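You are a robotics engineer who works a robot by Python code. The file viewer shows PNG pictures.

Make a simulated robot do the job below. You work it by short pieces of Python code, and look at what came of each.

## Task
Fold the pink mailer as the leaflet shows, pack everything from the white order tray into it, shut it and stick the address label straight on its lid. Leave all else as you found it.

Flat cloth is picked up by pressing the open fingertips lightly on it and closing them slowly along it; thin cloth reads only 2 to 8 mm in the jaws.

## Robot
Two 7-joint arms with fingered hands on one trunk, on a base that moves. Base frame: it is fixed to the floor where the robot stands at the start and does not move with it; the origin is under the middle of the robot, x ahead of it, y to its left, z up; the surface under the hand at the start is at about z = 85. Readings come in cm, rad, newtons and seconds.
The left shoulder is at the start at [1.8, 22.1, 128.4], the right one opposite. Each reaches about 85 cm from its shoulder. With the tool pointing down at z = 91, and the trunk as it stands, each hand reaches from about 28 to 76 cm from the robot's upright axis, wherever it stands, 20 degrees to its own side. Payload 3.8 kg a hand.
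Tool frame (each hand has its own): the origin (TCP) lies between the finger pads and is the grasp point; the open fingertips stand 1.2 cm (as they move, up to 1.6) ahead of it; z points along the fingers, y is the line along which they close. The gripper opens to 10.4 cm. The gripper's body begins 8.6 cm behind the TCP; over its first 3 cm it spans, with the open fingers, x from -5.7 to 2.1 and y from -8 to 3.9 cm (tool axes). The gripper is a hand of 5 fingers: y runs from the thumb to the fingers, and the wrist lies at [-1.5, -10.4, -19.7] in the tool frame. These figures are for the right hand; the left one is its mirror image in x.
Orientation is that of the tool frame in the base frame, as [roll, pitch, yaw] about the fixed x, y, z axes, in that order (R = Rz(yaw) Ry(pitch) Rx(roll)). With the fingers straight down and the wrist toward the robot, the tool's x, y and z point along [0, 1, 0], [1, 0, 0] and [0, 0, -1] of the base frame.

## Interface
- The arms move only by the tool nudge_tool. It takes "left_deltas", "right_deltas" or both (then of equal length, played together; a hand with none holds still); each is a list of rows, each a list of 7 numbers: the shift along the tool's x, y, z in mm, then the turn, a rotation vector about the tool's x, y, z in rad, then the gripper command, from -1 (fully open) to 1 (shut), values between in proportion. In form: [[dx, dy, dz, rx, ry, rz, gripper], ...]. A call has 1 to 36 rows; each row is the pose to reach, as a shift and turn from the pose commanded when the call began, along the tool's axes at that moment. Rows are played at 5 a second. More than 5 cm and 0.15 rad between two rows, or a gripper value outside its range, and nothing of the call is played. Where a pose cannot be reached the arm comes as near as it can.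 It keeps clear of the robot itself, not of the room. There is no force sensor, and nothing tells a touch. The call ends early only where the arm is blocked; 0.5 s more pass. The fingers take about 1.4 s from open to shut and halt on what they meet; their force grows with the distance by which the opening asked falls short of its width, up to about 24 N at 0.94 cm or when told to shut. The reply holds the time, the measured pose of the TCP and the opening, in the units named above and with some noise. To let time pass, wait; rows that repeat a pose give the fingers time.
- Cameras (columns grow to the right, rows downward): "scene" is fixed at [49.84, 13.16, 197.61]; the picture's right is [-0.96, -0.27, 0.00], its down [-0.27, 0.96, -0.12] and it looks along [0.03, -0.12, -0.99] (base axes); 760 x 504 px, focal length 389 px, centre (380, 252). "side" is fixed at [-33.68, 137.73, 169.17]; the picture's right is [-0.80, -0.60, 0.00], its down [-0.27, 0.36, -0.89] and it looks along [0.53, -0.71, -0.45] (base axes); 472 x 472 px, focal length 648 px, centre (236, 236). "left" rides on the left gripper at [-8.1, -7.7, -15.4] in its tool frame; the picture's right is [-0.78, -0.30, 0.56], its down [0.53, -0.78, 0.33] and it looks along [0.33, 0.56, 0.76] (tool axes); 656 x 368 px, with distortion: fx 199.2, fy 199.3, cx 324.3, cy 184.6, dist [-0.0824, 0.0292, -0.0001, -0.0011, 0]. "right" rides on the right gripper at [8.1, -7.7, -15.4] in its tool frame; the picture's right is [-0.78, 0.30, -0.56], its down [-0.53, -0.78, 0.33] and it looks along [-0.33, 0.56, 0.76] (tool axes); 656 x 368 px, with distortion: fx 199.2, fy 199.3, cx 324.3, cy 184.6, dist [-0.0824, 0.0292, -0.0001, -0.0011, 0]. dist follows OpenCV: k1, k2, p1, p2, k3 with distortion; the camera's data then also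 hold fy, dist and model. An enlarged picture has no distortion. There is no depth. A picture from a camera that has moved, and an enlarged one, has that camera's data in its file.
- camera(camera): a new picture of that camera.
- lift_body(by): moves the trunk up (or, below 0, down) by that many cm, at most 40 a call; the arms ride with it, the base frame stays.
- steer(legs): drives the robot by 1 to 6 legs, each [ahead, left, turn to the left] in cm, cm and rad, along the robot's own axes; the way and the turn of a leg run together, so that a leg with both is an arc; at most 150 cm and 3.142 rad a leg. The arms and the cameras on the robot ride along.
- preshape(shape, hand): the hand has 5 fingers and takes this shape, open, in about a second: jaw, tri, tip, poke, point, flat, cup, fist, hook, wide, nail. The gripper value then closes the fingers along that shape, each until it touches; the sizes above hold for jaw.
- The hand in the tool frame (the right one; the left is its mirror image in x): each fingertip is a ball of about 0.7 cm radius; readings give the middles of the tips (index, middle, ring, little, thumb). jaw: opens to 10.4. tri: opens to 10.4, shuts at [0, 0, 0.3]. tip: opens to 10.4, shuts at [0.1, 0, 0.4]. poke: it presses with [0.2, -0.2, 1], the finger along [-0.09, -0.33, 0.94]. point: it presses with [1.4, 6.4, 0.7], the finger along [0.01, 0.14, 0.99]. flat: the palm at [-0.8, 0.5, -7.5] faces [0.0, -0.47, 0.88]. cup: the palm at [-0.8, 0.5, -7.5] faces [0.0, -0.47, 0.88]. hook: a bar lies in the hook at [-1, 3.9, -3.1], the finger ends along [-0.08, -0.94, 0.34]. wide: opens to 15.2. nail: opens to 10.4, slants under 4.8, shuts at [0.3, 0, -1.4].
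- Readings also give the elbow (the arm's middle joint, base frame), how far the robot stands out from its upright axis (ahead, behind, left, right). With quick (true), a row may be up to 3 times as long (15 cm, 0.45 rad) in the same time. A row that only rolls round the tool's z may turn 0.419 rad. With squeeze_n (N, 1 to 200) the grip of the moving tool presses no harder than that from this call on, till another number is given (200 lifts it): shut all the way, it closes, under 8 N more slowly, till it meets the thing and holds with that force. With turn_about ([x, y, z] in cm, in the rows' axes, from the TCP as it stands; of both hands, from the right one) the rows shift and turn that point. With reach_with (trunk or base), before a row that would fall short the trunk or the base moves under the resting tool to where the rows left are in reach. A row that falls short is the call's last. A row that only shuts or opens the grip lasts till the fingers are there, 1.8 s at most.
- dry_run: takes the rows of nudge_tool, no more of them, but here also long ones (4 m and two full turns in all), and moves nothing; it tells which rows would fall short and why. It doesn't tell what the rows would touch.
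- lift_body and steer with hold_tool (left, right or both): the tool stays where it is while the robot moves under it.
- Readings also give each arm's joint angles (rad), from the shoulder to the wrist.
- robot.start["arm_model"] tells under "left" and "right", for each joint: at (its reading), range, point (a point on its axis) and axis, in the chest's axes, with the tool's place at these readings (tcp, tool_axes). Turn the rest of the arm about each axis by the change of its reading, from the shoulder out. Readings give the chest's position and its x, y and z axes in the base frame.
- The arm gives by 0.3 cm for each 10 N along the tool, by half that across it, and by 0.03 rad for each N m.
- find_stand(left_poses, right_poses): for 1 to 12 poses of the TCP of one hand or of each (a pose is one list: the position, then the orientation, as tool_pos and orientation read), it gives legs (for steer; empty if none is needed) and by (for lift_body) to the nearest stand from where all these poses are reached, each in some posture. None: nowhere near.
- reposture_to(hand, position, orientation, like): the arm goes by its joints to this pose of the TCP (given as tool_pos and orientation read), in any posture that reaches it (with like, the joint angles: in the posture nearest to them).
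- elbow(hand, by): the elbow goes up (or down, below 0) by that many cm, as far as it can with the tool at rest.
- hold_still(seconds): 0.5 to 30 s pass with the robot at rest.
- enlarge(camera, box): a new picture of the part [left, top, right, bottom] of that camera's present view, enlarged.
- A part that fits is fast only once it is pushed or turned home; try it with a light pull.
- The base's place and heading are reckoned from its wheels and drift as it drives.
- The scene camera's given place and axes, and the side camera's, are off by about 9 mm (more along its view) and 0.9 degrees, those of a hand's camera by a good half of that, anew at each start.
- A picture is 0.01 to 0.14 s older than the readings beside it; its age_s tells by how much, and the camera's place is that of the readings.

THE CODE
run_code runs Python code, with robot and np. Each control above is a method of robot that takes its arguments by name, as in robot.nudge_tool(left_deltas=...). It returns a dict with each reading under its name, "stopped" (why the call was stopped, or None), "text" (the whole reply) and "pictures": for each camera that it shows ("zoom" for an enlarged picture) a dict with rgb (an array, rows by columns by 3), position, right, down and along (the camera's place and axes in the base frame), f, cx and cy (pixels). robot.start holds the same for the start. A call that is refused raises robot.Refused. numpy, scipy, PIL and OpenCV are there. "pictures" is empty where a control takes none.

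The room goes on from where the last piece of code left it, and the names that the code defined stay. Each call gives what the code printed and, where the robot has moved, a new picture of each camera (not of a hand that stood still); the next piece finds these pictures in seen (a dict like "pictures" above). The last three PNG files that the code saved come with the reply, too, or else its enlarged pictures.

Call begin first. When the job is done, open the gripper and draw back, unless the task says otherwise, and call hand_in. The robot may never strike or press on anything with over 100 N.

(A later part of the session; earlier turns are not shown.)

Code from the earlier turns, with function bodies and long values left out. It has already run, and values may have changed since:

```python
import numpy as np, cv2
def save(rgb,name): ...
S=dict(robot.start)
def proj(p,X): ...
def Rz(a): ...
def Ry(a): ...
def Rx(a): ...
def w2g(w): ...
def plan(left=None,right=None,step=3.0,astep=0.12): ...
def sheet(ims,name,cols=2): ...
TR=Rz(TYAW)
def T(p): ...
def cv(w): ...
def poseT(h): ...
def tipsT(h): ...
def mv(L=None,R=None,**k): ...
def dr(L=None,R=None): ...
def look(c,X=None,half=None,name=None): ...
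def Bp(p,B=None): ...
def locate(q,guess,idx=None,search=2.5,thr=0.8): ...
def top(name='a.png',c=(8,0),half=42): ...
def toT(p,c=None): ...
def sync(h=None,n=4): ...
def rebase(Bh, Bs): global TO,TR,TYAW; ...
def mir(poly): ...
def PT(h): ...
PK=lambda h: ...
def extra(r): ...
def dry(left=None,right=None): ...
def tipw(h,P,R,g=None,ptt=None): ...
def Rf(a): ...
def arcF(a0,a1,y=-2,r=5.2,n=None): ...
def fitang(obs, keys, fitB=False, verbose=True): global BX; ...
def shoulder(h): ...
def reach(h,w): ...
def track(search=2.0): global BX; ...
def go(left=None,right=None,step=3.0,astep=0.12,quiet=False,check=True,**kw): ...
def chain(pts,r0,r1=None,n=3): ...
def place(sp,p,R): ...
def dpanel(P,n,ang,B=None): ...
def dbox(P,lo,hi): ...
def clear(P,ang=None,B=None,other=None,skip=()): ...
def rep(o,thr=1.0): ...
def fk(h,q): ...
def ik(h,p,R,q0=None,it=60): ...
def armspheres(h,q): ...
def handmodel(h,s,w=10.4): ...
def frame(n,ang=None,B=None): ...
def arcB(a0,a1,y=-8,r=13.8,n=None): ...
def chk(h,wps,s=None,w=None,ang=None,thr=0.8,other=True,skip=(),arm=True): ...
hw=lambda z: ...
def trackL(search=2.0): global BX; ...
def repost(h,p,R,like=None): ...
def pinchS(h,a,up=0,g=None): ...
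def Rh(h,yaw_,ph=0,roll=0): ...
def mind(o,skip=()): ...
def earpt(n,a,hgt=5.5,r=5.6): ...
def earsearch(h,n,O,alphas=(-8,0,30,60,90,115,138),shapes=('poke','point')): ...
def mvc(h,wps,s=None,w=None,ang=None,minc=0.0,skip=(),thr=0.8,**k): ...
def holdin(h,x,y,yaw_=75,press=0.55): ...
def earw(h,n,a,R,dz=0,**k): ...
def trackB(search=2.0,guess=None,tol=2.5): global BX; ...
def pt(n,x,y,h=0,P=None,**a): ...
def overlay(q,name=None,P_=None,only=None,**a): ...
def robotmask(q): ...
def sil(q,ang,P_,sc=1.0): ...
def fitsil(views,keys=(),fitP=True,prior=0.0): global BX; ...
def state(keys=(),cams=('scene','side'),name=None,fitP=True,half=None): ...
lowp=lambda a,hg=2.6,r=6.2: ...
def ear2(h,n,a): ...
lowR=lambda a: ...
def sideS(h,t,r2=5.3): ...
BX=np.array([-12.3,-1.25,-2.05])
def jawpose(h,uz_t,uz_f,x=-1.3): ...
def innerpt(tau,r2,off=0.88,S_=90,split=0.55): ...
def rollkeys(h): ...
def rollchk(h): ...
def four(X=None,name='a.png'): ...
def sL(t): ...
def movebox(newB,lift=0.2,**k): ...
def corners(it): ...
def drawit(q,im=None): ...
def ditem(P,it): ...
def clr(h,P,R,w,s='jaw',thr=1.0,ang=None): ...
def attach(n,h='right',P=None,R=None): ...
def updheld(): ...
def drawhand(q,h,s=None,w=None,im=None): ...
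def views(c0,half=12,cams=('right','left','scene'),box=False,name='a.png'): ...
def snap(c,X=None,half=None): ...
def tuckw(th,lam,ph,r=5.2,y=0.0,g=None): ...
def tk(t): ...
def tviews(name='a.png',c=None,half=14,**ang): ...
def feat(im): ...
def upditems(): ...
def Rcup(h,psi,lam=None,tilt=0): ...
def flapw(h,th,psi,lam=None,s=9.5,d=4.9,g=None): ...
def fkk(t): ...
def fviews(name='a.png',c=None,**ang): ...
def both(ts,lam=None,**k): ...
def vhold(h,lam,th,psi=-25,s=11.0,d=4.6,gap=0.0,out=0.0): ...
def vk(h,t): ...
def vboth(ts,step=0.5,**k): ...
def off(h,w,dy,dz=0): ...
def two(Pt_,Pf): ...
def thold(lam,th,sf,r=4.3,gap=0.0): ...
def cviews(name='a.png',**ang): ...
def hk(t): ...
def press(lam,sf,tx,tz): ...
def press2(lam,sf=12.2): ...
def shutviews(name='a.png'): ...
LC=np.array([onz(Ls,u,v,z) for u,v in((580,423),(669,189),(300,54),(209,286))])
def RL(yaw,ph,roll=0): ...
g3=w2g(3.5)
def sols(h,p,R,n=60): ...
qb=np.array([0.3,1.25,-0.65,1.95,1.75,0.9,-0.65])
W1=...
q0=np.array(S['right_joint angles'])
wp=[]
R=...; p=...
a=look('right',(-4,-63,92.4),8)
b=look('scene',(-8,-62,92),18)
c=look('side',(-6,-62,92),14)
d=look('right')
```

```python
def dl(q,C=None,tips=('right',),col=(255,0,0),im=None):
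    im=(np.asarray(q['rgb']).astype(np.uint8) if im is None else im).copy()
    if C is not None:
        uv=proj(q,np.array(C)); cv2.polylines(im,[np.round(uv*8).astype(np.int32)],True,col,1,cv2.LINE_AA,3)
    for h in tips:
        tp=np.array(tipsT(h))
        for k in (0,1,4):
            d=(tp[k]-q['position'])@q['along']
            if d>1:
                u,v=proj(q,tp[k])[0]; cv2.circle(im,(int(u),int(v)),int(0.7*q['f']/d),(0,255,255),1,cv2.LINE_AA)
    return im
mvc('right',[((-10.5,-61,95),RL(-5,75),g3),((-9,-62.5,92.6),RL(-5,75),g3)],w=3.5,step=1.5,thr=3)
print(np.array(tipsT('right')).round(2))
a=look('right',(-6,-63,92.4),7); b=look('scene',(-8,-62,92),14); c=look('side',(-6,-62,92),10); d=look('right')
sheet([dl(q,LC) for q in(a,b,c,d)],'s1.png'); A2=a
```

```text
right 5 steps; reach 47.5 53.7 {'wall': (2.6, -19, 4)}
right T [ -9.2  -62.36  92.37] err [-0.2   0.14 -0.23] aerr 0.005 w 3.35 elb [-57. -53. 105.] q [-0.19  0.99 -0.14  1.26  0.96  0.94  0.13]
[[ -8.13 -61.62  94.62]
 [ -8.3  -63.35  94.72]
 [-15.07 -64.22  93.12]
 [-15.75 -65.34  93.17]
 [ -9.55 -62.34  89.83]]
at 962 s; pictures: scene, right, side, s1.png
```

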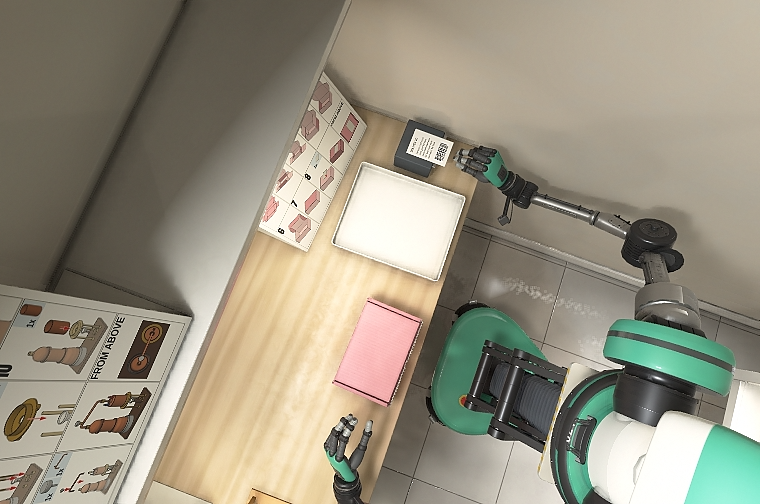

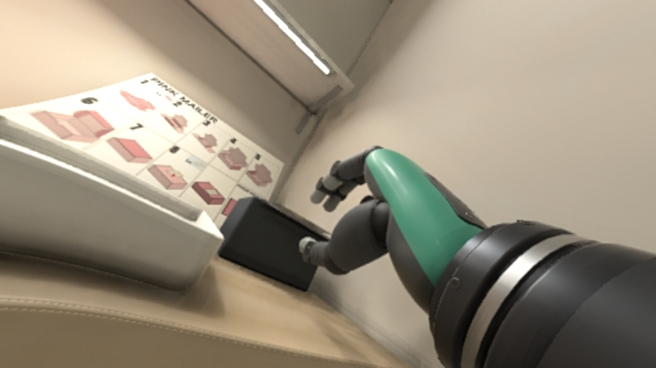

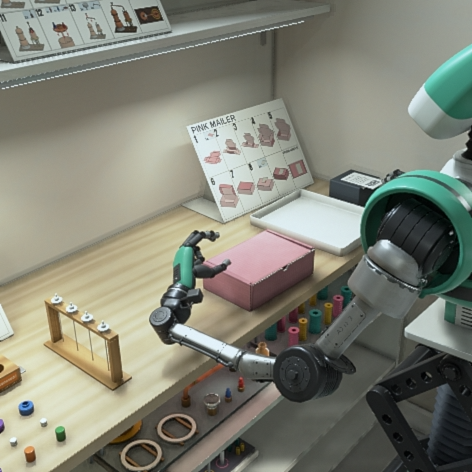

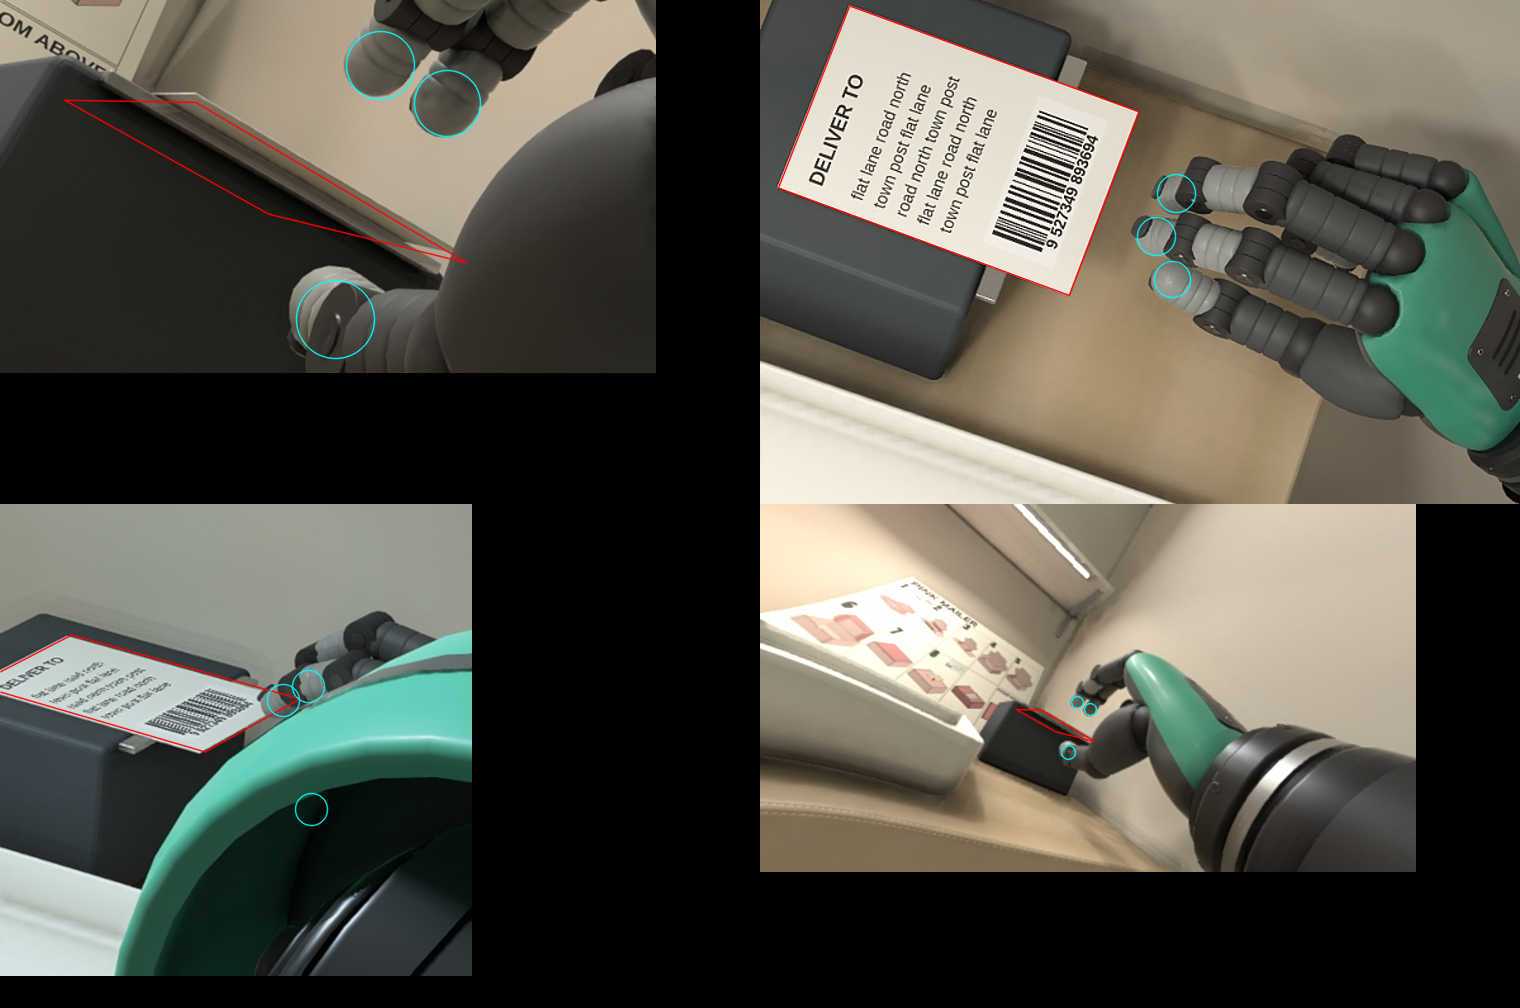

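```python
Rp=RL(-5,76); pp=np.array([-4.65,-62.95,92.85])
mvc('right',[((-7,-62.8,92.8),Rp,g3),(pp,Rp,g3),(pp,Rp,w2g(1.4)),(pp,Rp,w2g(1.4))],w=3.0,step=1.0,thr=3)
print(np.array(tipsT('right')).round(2))
a=look('right',(-5,-63,92.4),5); b=look('scene',(-4,-62,92),14); c=look('side',(-4,-62,92),10); d=look('right')
sheet([dl(q,LC) for q in(a,b,c,d)],'s1.png'); A3=a
```

```text
right 6 steps; reach 54.3 56.2 {'wall': (2.15, -19, 3), 'lip': (1.31, -1, 3), 'disp': (1.7, -1, 3), 'table': (2.6, -52, 3)}
right T [ -4.77 -62.81  92.71] err [-0.12  0.14 -0.14] aerr 0.005 w 1.54 elb [-53. -51. 104.] q [ 0.06  0.93 -0.26  1.09  0.86  0.91  0.2 ]
[[ -4.13 -62.08  93.82]
 [ -4.27 -63.76  93.93]
 [-10.65 -64.67  93.36]
 [-11.38 -65.82  93.43]
 [ -4.9  -62.84  91.3 ]]
at 965 s; pictures: scene, right, side, s1.png
```

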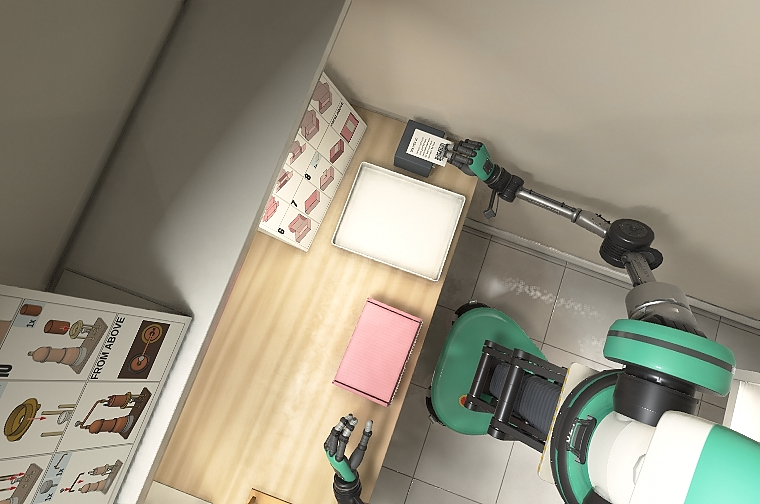

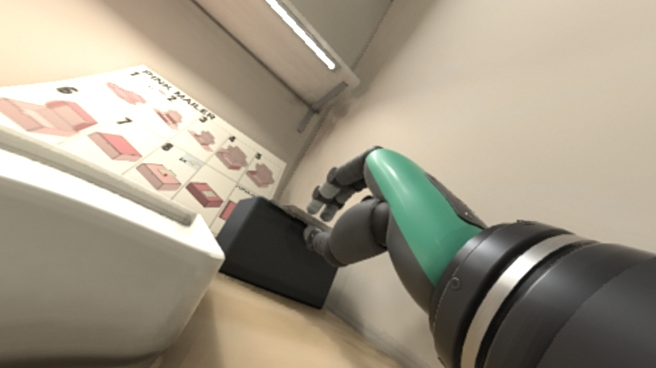

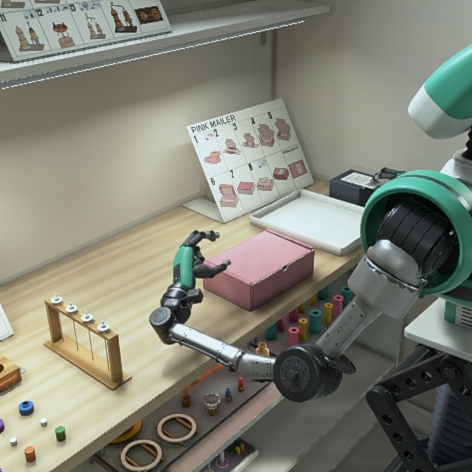

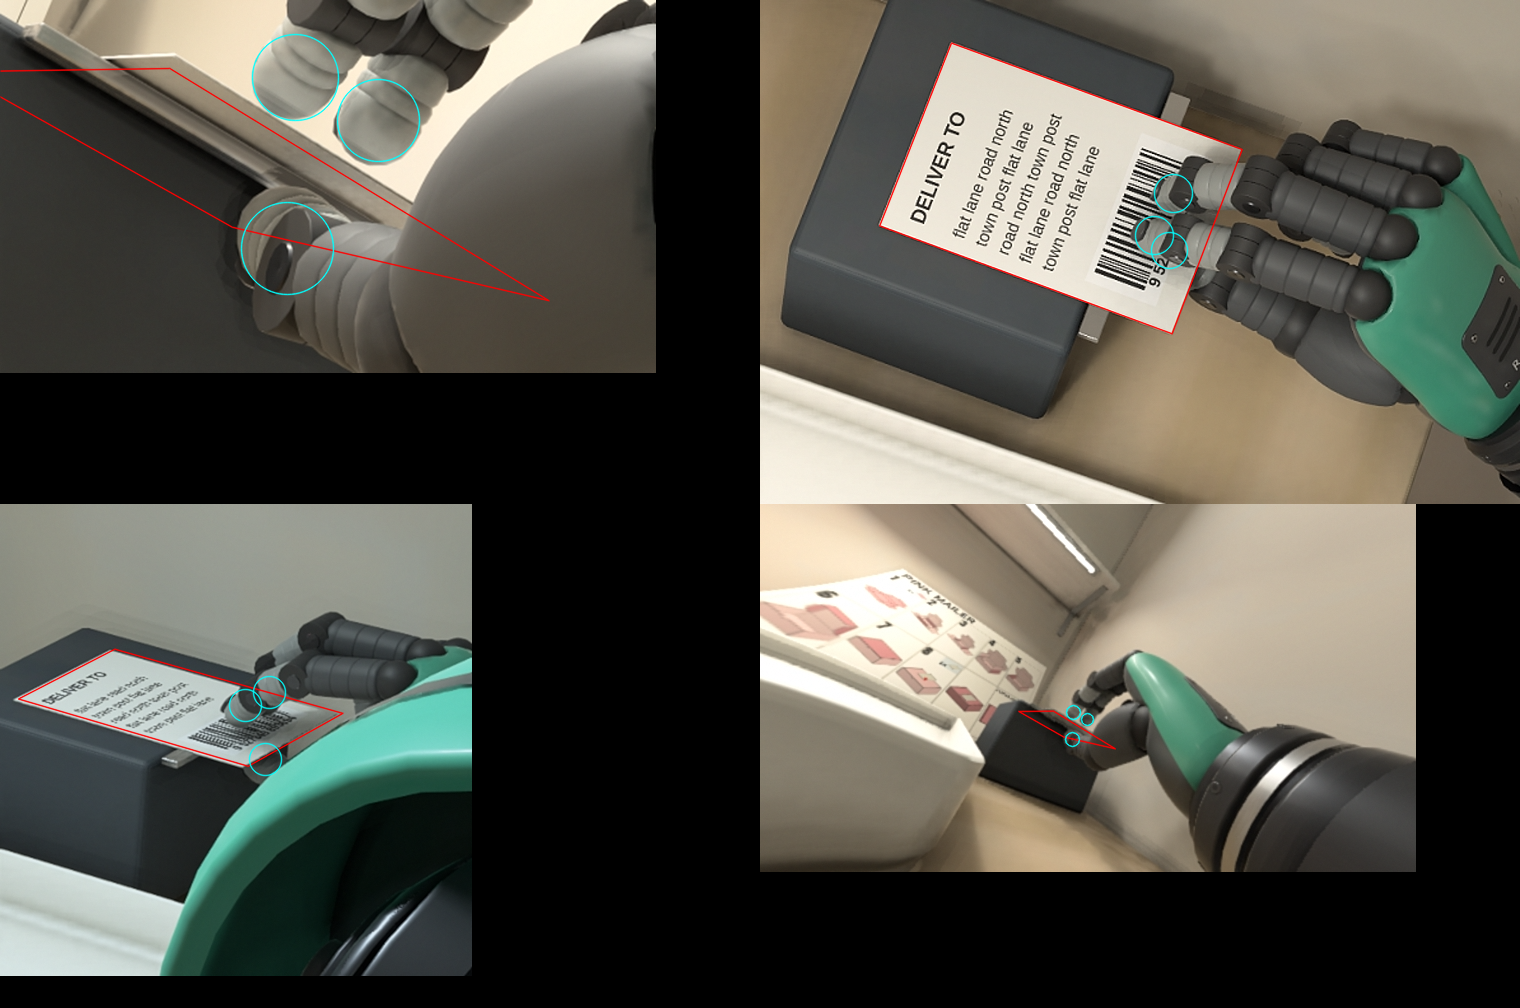

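```python
mv(R=[(pp,Rp,w2g(0.7)),(pp,Rp,1),(pp,Rp,1),(pp,Rp,1)],squeeze_n=12)
print(np.array(tipsT('right')).round(2))
def lv(C=None,X=(-4,-62,92),name='s1.png',hs=(6,14,10)):
    a=look('right',poseT('right')[0]+[1,0,0],hs[0]); b=look('scene',X,hs[1]); c=look('side',X,hs[2]); d=look('right')
    sheet([dl(q,C) for q in(a,b,c,d)],name); return a,b,c,d
V=lv(LC)
```

```text
right T [ -4.77 -62.8   92.73] err [-0.12  0.15 -0.12] aerr 0.005 w 0.11 elb [-53. -51. 104.] q [ 0.06  0.93 -0.26  1.09  0.86  0.92  0.2 ]
[[ -4.3  -62.04  93.03]
 [ -4.48 -63.75  93.02]
 [-11.11 -64.66  93.53]
 [-11.64 -65.67  93.64]
 [ -4.79 -62.82  91.97]]
at 967 s; pictures: scene, right, side, s1.png
```

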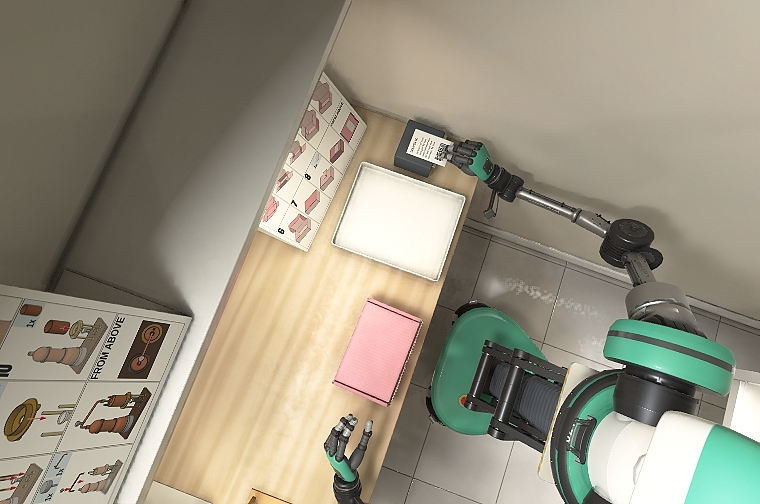

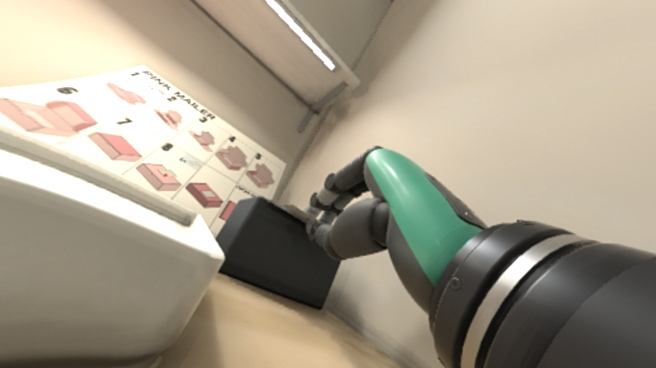

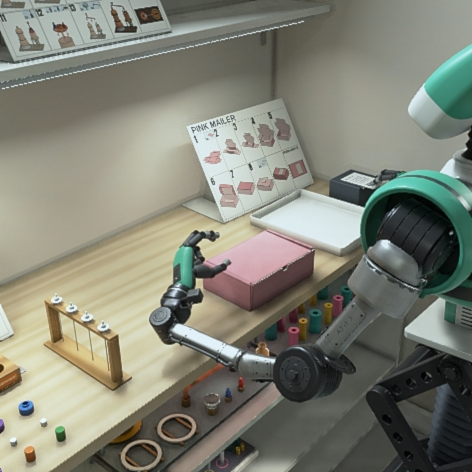

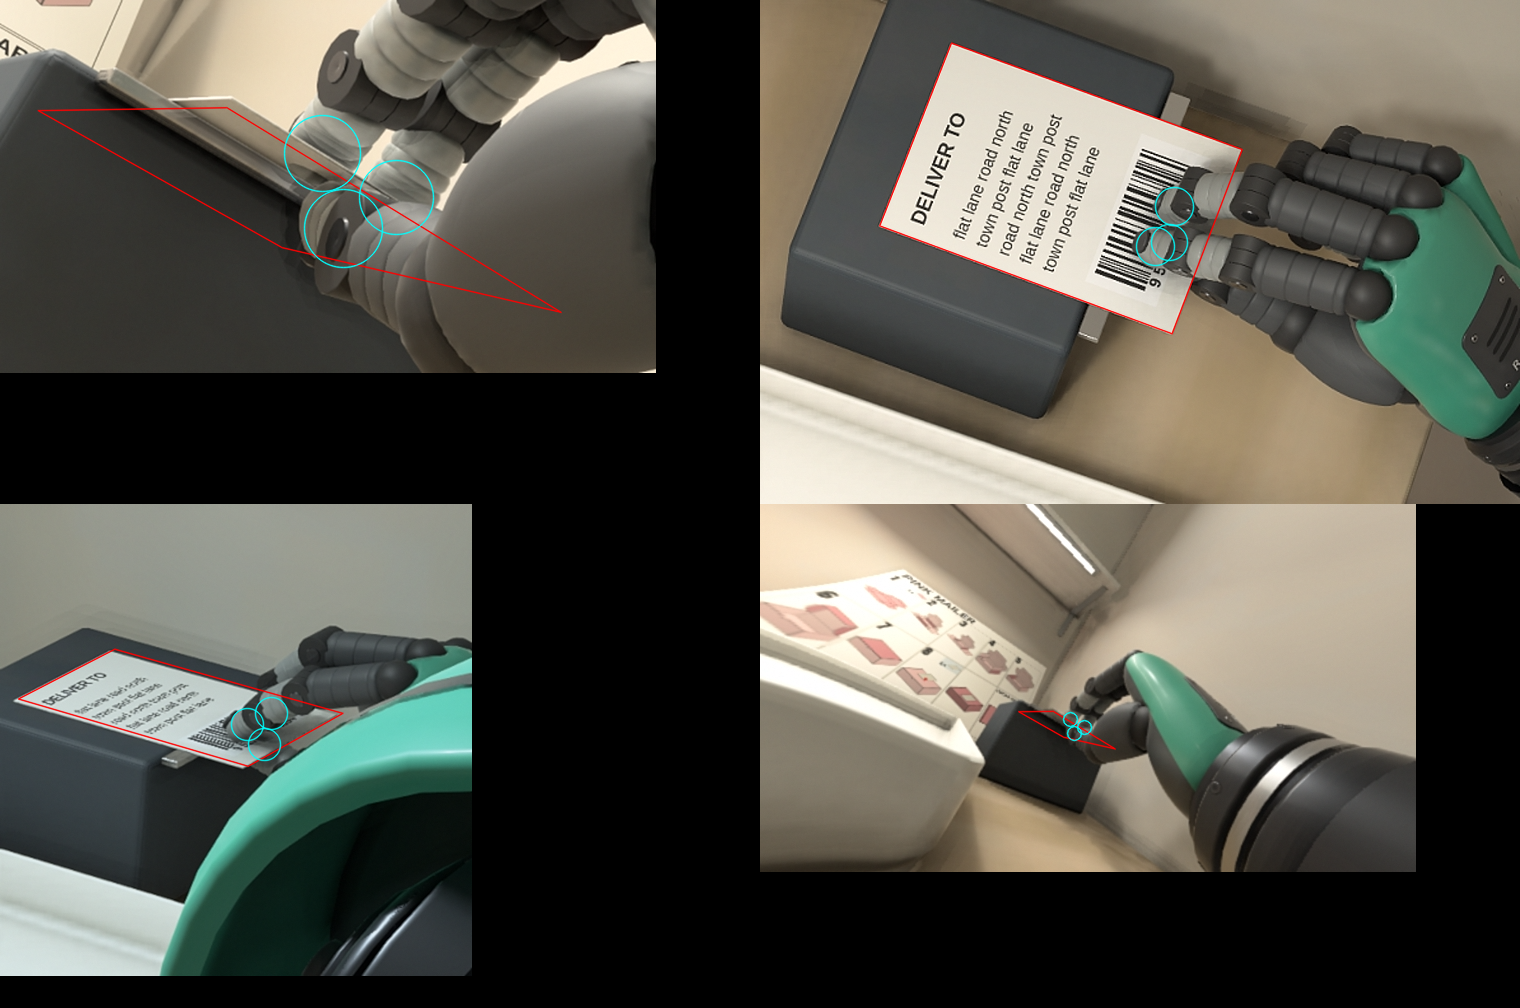

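```python
p_,R_=poseT('right'); LT=(LC-p_)@R_   # label corners in the tool frame
def LW(): 
    p_,R_=poseT('right'); return LT@R_.T+p_
mv(R=[(pp+[-1.0,0.02,0.4],Rp,1),(pp+[-1.0,0.02,0.4],Rp,1)],step=0.3)
print(np.array(tipsT('right')).round(2))
V=lv(LW())
```

```text
right T [ -5.74 -62.75  93.09] err [-0.09  0.18 -0.16] aerr 0.005 w 0.06 elb [-54. -52. 104.] q [-0.01  0.95 -0.22  1.14  0.89  0.91  0.18]
[[ -5.26 -61.86  93.36]
 [ -5.45 -63.7   93.38]
 [-12.42 -64.54  94.14]
 [-13.17 -65.69  94.14]
 [ -5.76 -62.77  92.33]]
at 968 s; pictures: scene, right, side, s1.png
```

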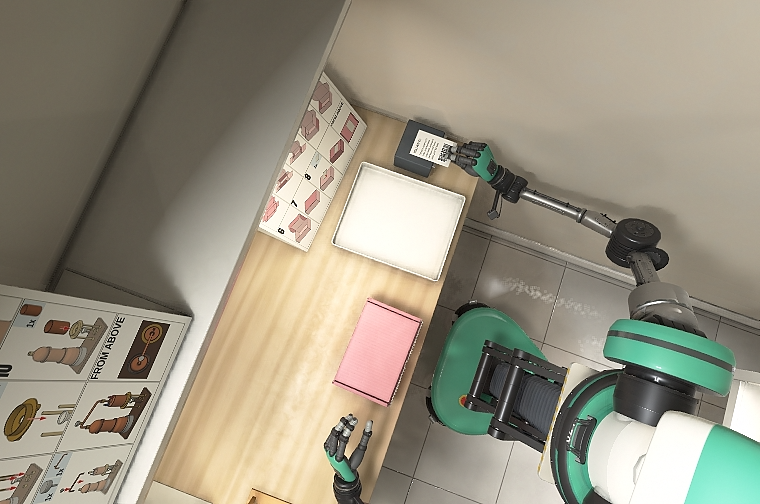

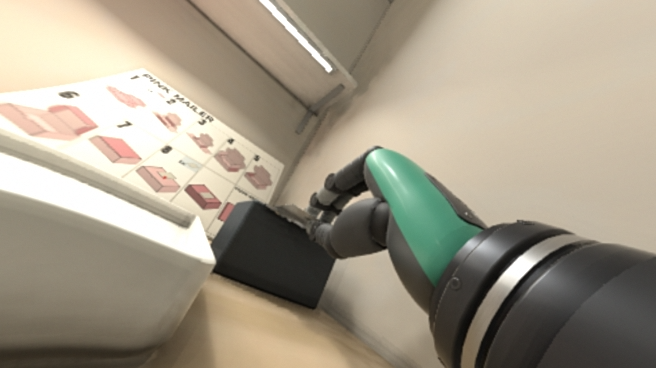

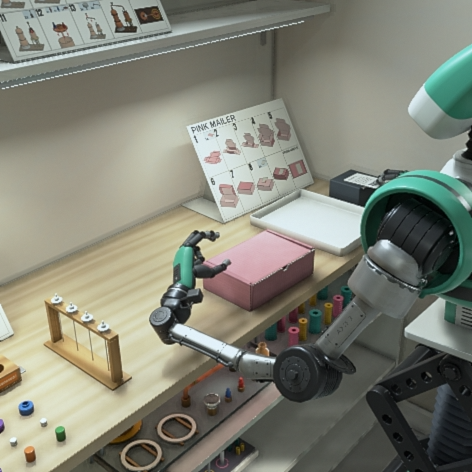

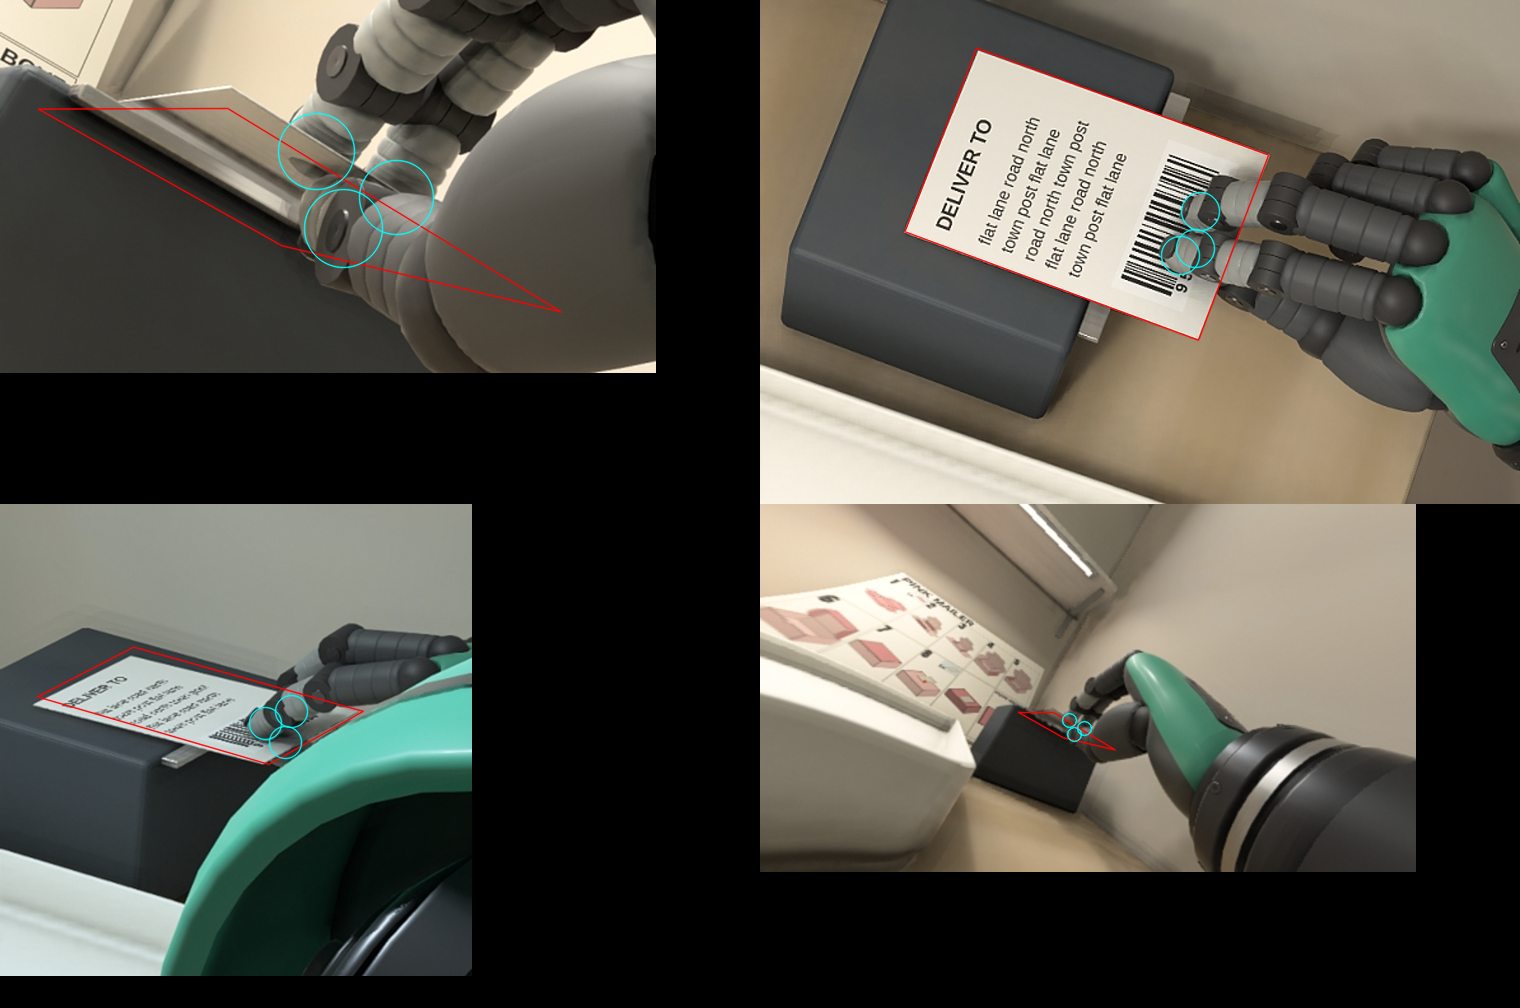

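```python
p1=pp+[-1.0,0.02,0.4]
mv(R=[(p1,Rp,1),(p1+[0,0.3,2.2],Rp,1),(p1+[0,0.3,2.2],Rp,1)],step=0.4,squeeze_n=7)
print(np.array(tipsT('right')).round(2))
V=lv(LW())
```

```text
right T [ -5.79 -62.52  95.24] err [-0.14  0.11 -0.21] aerr 0.006 w 0.02 elb [-55. -53. 106.] q [-0.07  1.   -0.18  1.24  0.96  0.87  0.13]
[[ -5.3  -61.66  95.62]
 [ -5.48 -63.5   95.62]
 [-12.45 -64.32  96.39]
 [-13.22 -65.47  96.29]
 [ -5.81 -62.54  94.48]]
at 970 s; pictures: scene, right, side, s1.png
```

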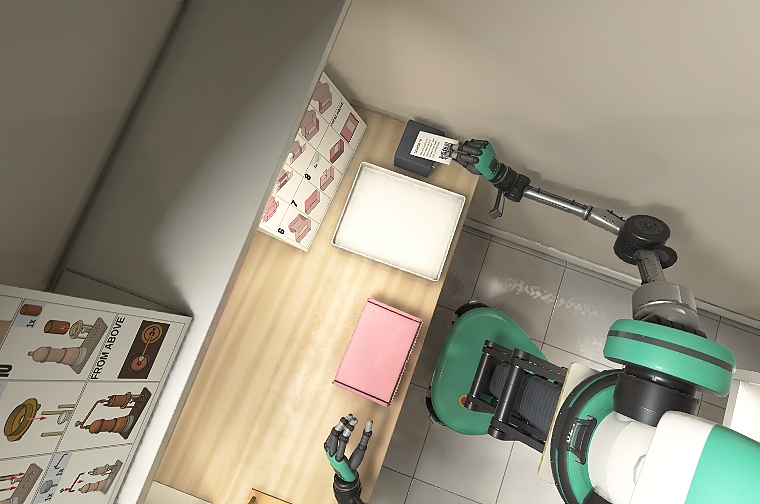

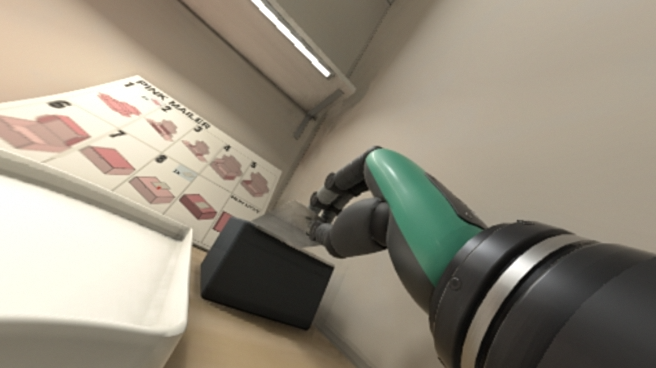

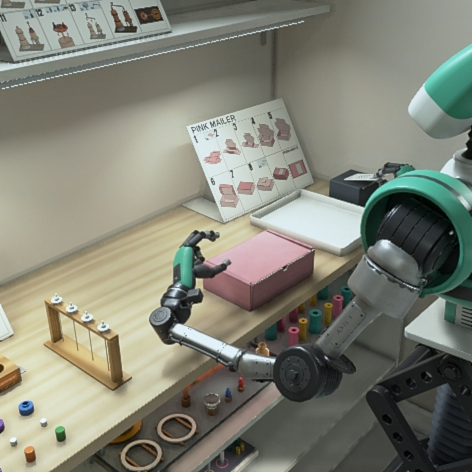

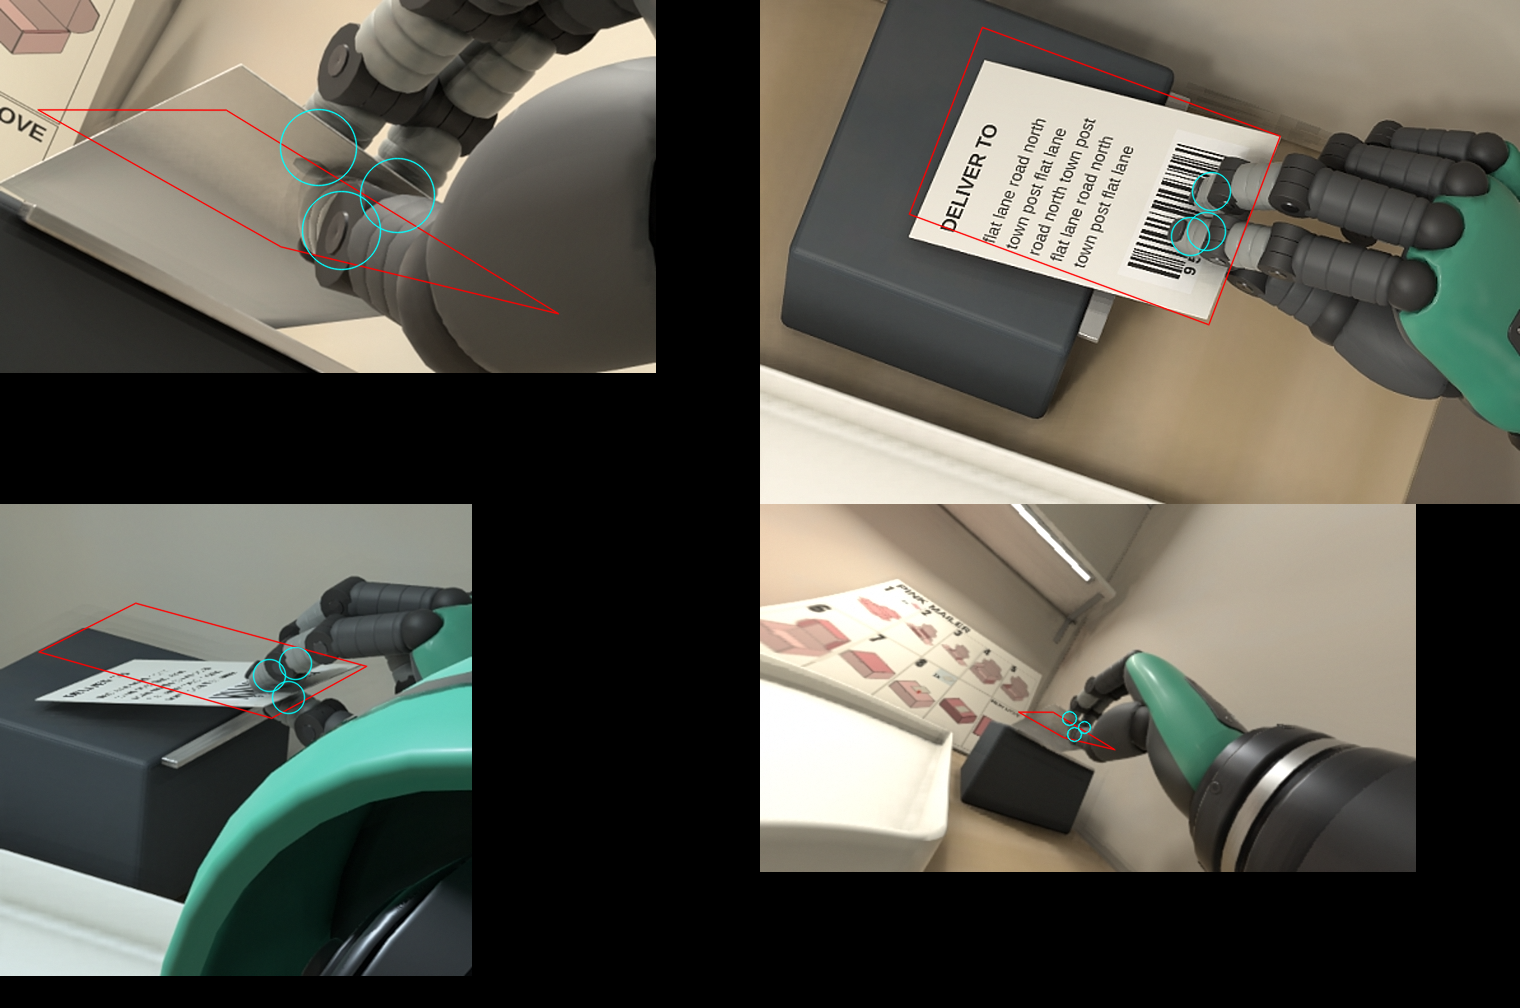

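```python
p2=p1+[0,0.3,2.2]
mv(R=[(p2+[0,0.5,2.8],Rp,1),(p2+[0,0.5,2.8],Rp,1)],step=0.4)
print(np.array(tipsT('right')).round(2))
V=lv(None,X=(-3,-62,95),hs=(9,14,10))
```

```text
right T [ -5.92 -62.03  98.02] err [-0.27  0.1  -0.23] aerr 0.005 w 0.02 elb [-56. -54. 107.] q [-0.17  1.05 -0.08  1.36  1.03  0.82  0.08]
[[ -5.43 -61.17  98.4 ]
 [ -5.62 -63.01  98.4 ]
 [-12.59 -63.82  99.18]
 [-13.36 -64.96  99.08]
 [ -5.95 -62.05  97.26]]
at 972 s; pictures: scene, right, side, s1.png
```

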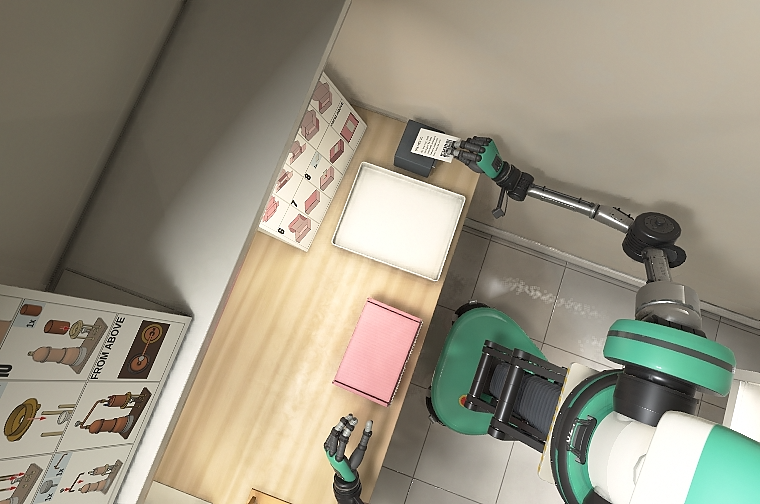

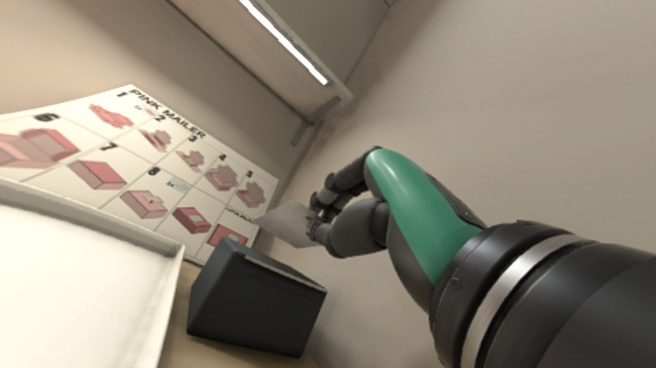

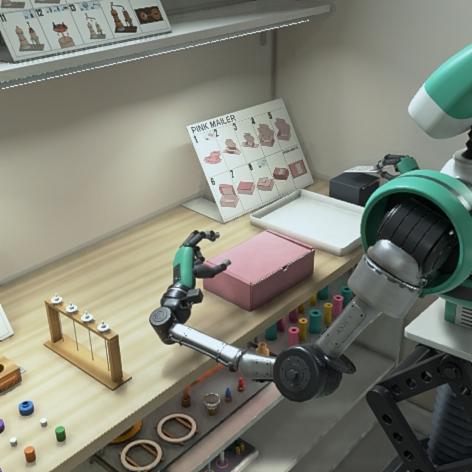

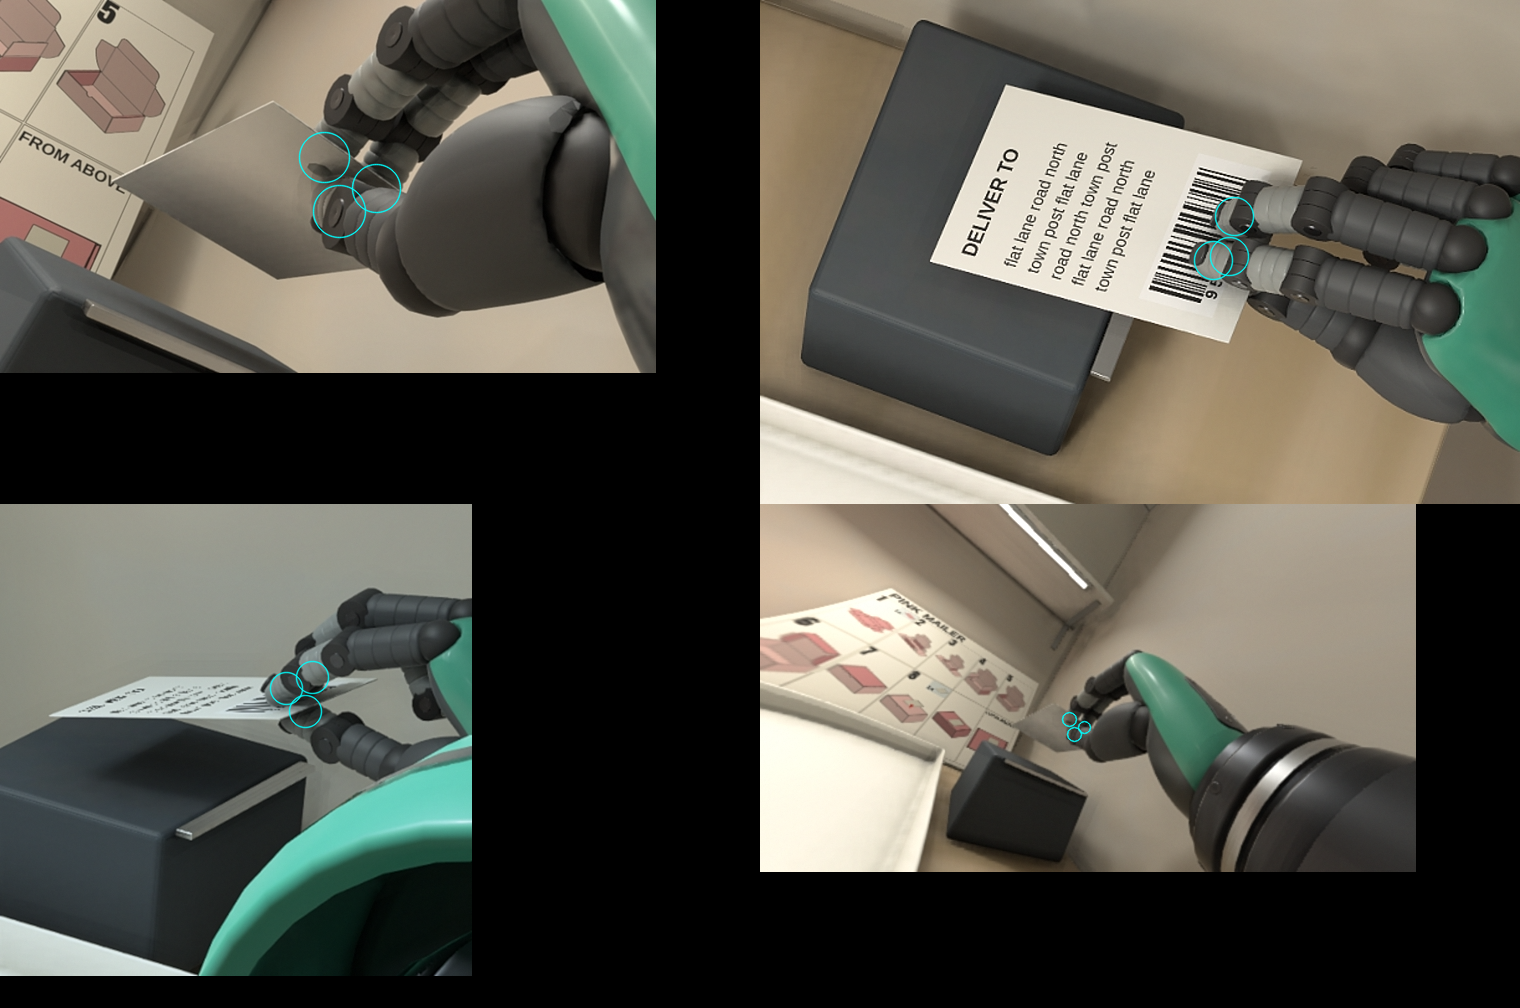

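```python
from scipy.optimize import least_squares
L0=np.array([[-5.715,3.81,0],[-5.715,-3.81,0],[5.715,-3.81,0],[5.715,3.81,0]])  # NL,NR,FR,FL
def lpose(x): return L0@(Rz(x[3])@Ry(x[4])@Rx(x[5])).T+x[:3]
def fitL(obs,x0,fix=None):
    def res(x):
        C=lpose(x); r=[]
        for q,k,u,v in obs:
            d=(C[k]-q['position'])@q['along']; r+=list((proj(q,C[k])[0]-[u,v])*d/q['f'])
        for i,val in (fix or {}).items(): r.append((x[i]-val)*20)
        return np.array(r)
    s=least_squares(res,x0); print('label',s.x.round(2),'res',res(s.x).round(2)); return s.x
a,b,c,d=V
x=fitL([(b,0,469,343),(b,1,542,160),(b,2,246,85),(b,3,170,262),(c,1,376,175),(c,2,110,173),(c,3,49,211),(a,0,274,101),(a,3,111,180),(a,2,279,278)],[-1,-62,96.5,0,15,0])
p_,R_=poseT('right'); LT=(lpose(x)-p_)@R_; print(lpose(x)); print(LT)
W2=[((-6,-55,102),Rp,1),((-6,-35,103),Rp,1),(Bp([-4.3,-1.8,101]),Rp,1)]
chk('right',W2,w=0.1,thr=4); _=dr(R=W2)
q=None
for p,R,g in plan(right=cv(W2),step=2,astep=0.1)['right'][::3]:
    q,e=ik('right',T(p),TR.T@R,q); print(T(p).round(0),q.round(2),round(e,3),fk('right',q)[2][3].round(0))
```

```text
label [ -1.34 -62.37  96.82   0.13  12.77   4.28] res [-0.02 -0.11 -0.25 -0.13 -0.44  0.14 -0.18  0.14  0.06 -0.09  1.45 -0.17 -0.05 -0.21 -0.06  0.23 -0.21 -0.13 -0.5  -0.05]
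[[ -6.86 -58.58  98.36]
 [ -6.97 -66.18  97.81]
 [  4.18 -66.16  95.28]
 [  4.29 -58.56  95.83]]
[[ 3.33  0.01 -1.35]
 [-4.24 -0.33 -0.52]
 [-3.   -0.15 10.84]
 [ 4.56  0.2  10.01]]
right 30 steps; reach 36.3 50.6 {}
9 rows: ['every row is in reach']
[ -6. -61.  99.] [-0.21  1.05 -0.03  1.43  1.06  0.78  0.02] 0.0 [-57. -54. 107.]
[ -6. -56. 101.] [-0.32  1.01  0.08  1.64  1.16  0.7  -0.16] 0.001 [-59. -53. 107.]
[ -6. -51. 102.] [-0.33  0.9   0.11  1.8   1.22  0.61 -0.36] 0.001 [-60. -51. 105.]
[ -6. -46. 102.] [-0.3   0.77  0.07  1.91  1.26  0.55 -0.57] 0.0 [-60. -49. 102.]
[ -6. -40. 103.] [-0.26  0.63  0.    2.    1.3   0.5  -0.78] 0.0 [-60. -46.  99.]
[ -6. -35. 103.] [-0.21  0.49 -0.08  2.06  1.32  0.46 -0.97] 0.0 [-60. -42.  96.]
[ -7. -29. 103.] [-0.2   0.37 -0.2   2.09  1.29  0.48 -1.12] 0.0 [-60. -38.  95.]
[ -8. -23. 102.] [-0.19  0.26 -0.33  2.08  1.23  0.53 -1.23] 0.0 [-60. -35.  94.]
[ -8. -17. 102.] [-0.16  0.15 -0.47  2.04  1.16  0.6  -1.3 ] 0.0 [-59. -31.  93.]
[ -9. -11. 101.] [-0.14  0.05 -0.59  1.95  1.08  0.67 -1.35] 0.0 [-59. -28.  93.]
at 972 s; pictures: scene, side
```

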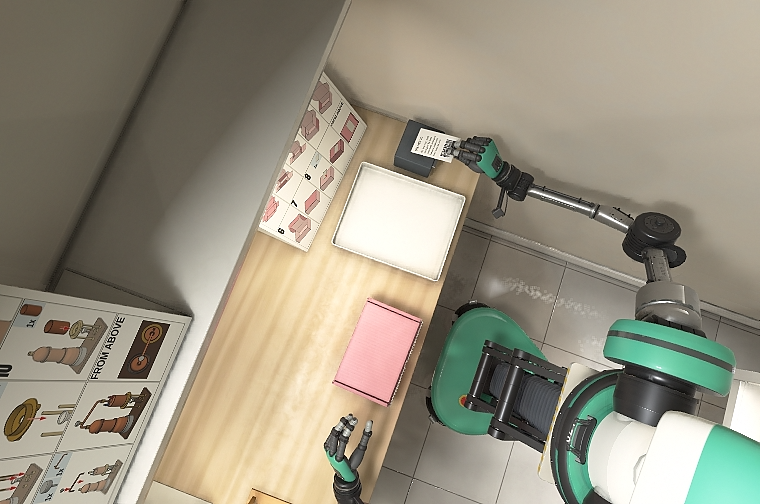

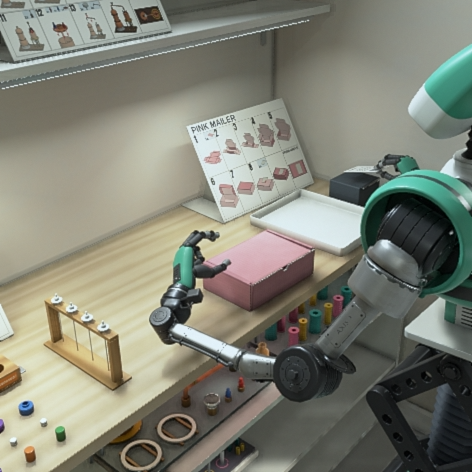

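```python
Q0=look('scene',Bp([0,0,92.4]),24)
def orthoB(q,z=92.5,ppc=36,xr=(-10,10),yr=(-14,14),B=None):
    B=BX if B is None else B
    xs=np.arange(xr[1],xr[0],-1/ppc); ys=np.arange(yr[1],yr[0],-1/ppc)
    Y,X=np.meshgrid(ys,xs); P=np.stack([X.ravel(),Y.ravel(),np.full(X.size,z)],1)@Rz(B[2]).T+[B[0],B[1],0]
    uv=proj(q,P).astype(np.float32)
    return cv2.remap(np.asarray(q['rgb']).astype(np.uint8),uv[:,0].reshape(X.shape),uv[:,1].reshape(X.shape),cv2.INTER_CUBIC).copy()
def rectB(im,x0,x1,y0,y1,ppc=36,xr=(-10,10),yr=(-14,14),col=(0,0,255)):
    cv2.rectangle(im,(int(round((yr[1]-y1)*ppc)),int(round((xr[1]-x1)*ppc))),(int(round((yr[1]-y0)*ppc)),int(round((xr[1]-x0)*ppc))),col,1); return im
im=orthoB(Q0); rectB(im,-7.42,7.63,-10.8,10.8); rectB(im,-5.715,5.715,-5.81,1.81,col=(0,160,0)); save(im,'o.png')
```

```text
at 972 s; pictures: o.png
```

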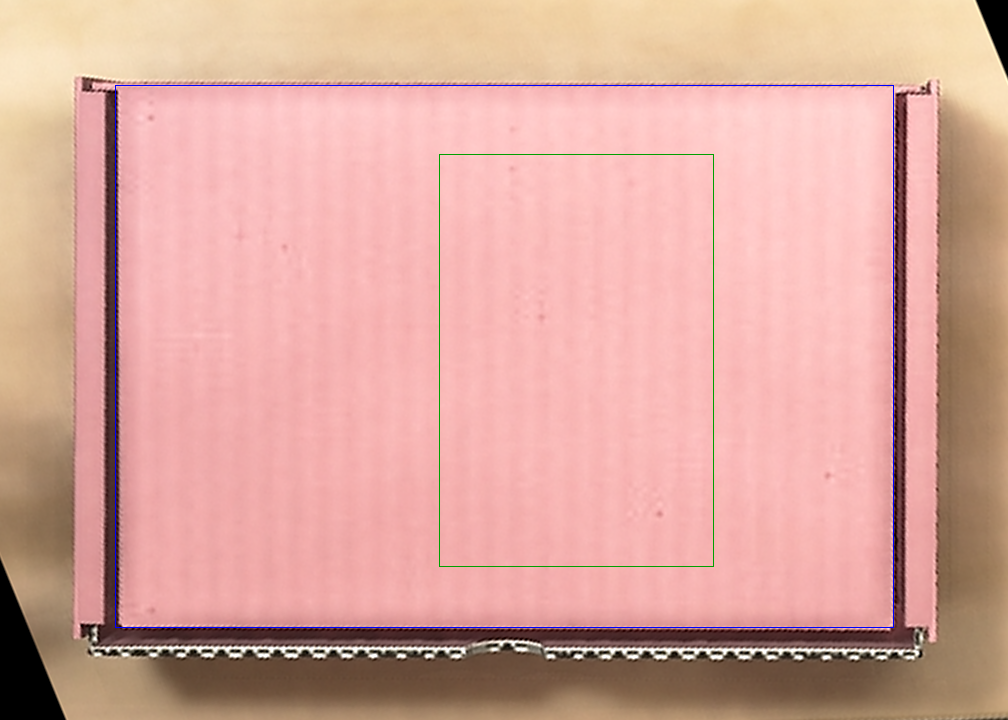

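```python
Rl=Rz(-2.7)@RL(-5,74)
mv(R=[((-6,-58,101),Rp,1),((-6,-40,102.5),Rp,1)],step=1.5)
V=lv(LW(),X=LW().mean(0),hs=(9,14,10))
```

```text
right T [ -6.05 -40.   102.38] err [-0.05 -0.   -0.12] aerr 0.007 w 0.0 elb [-60. -45.  99.] q [-0.25  0.63 -0.02  2.    1.3   0.52 -0.79]
at 976 s; pictures: scene, right, side, s1.png
```

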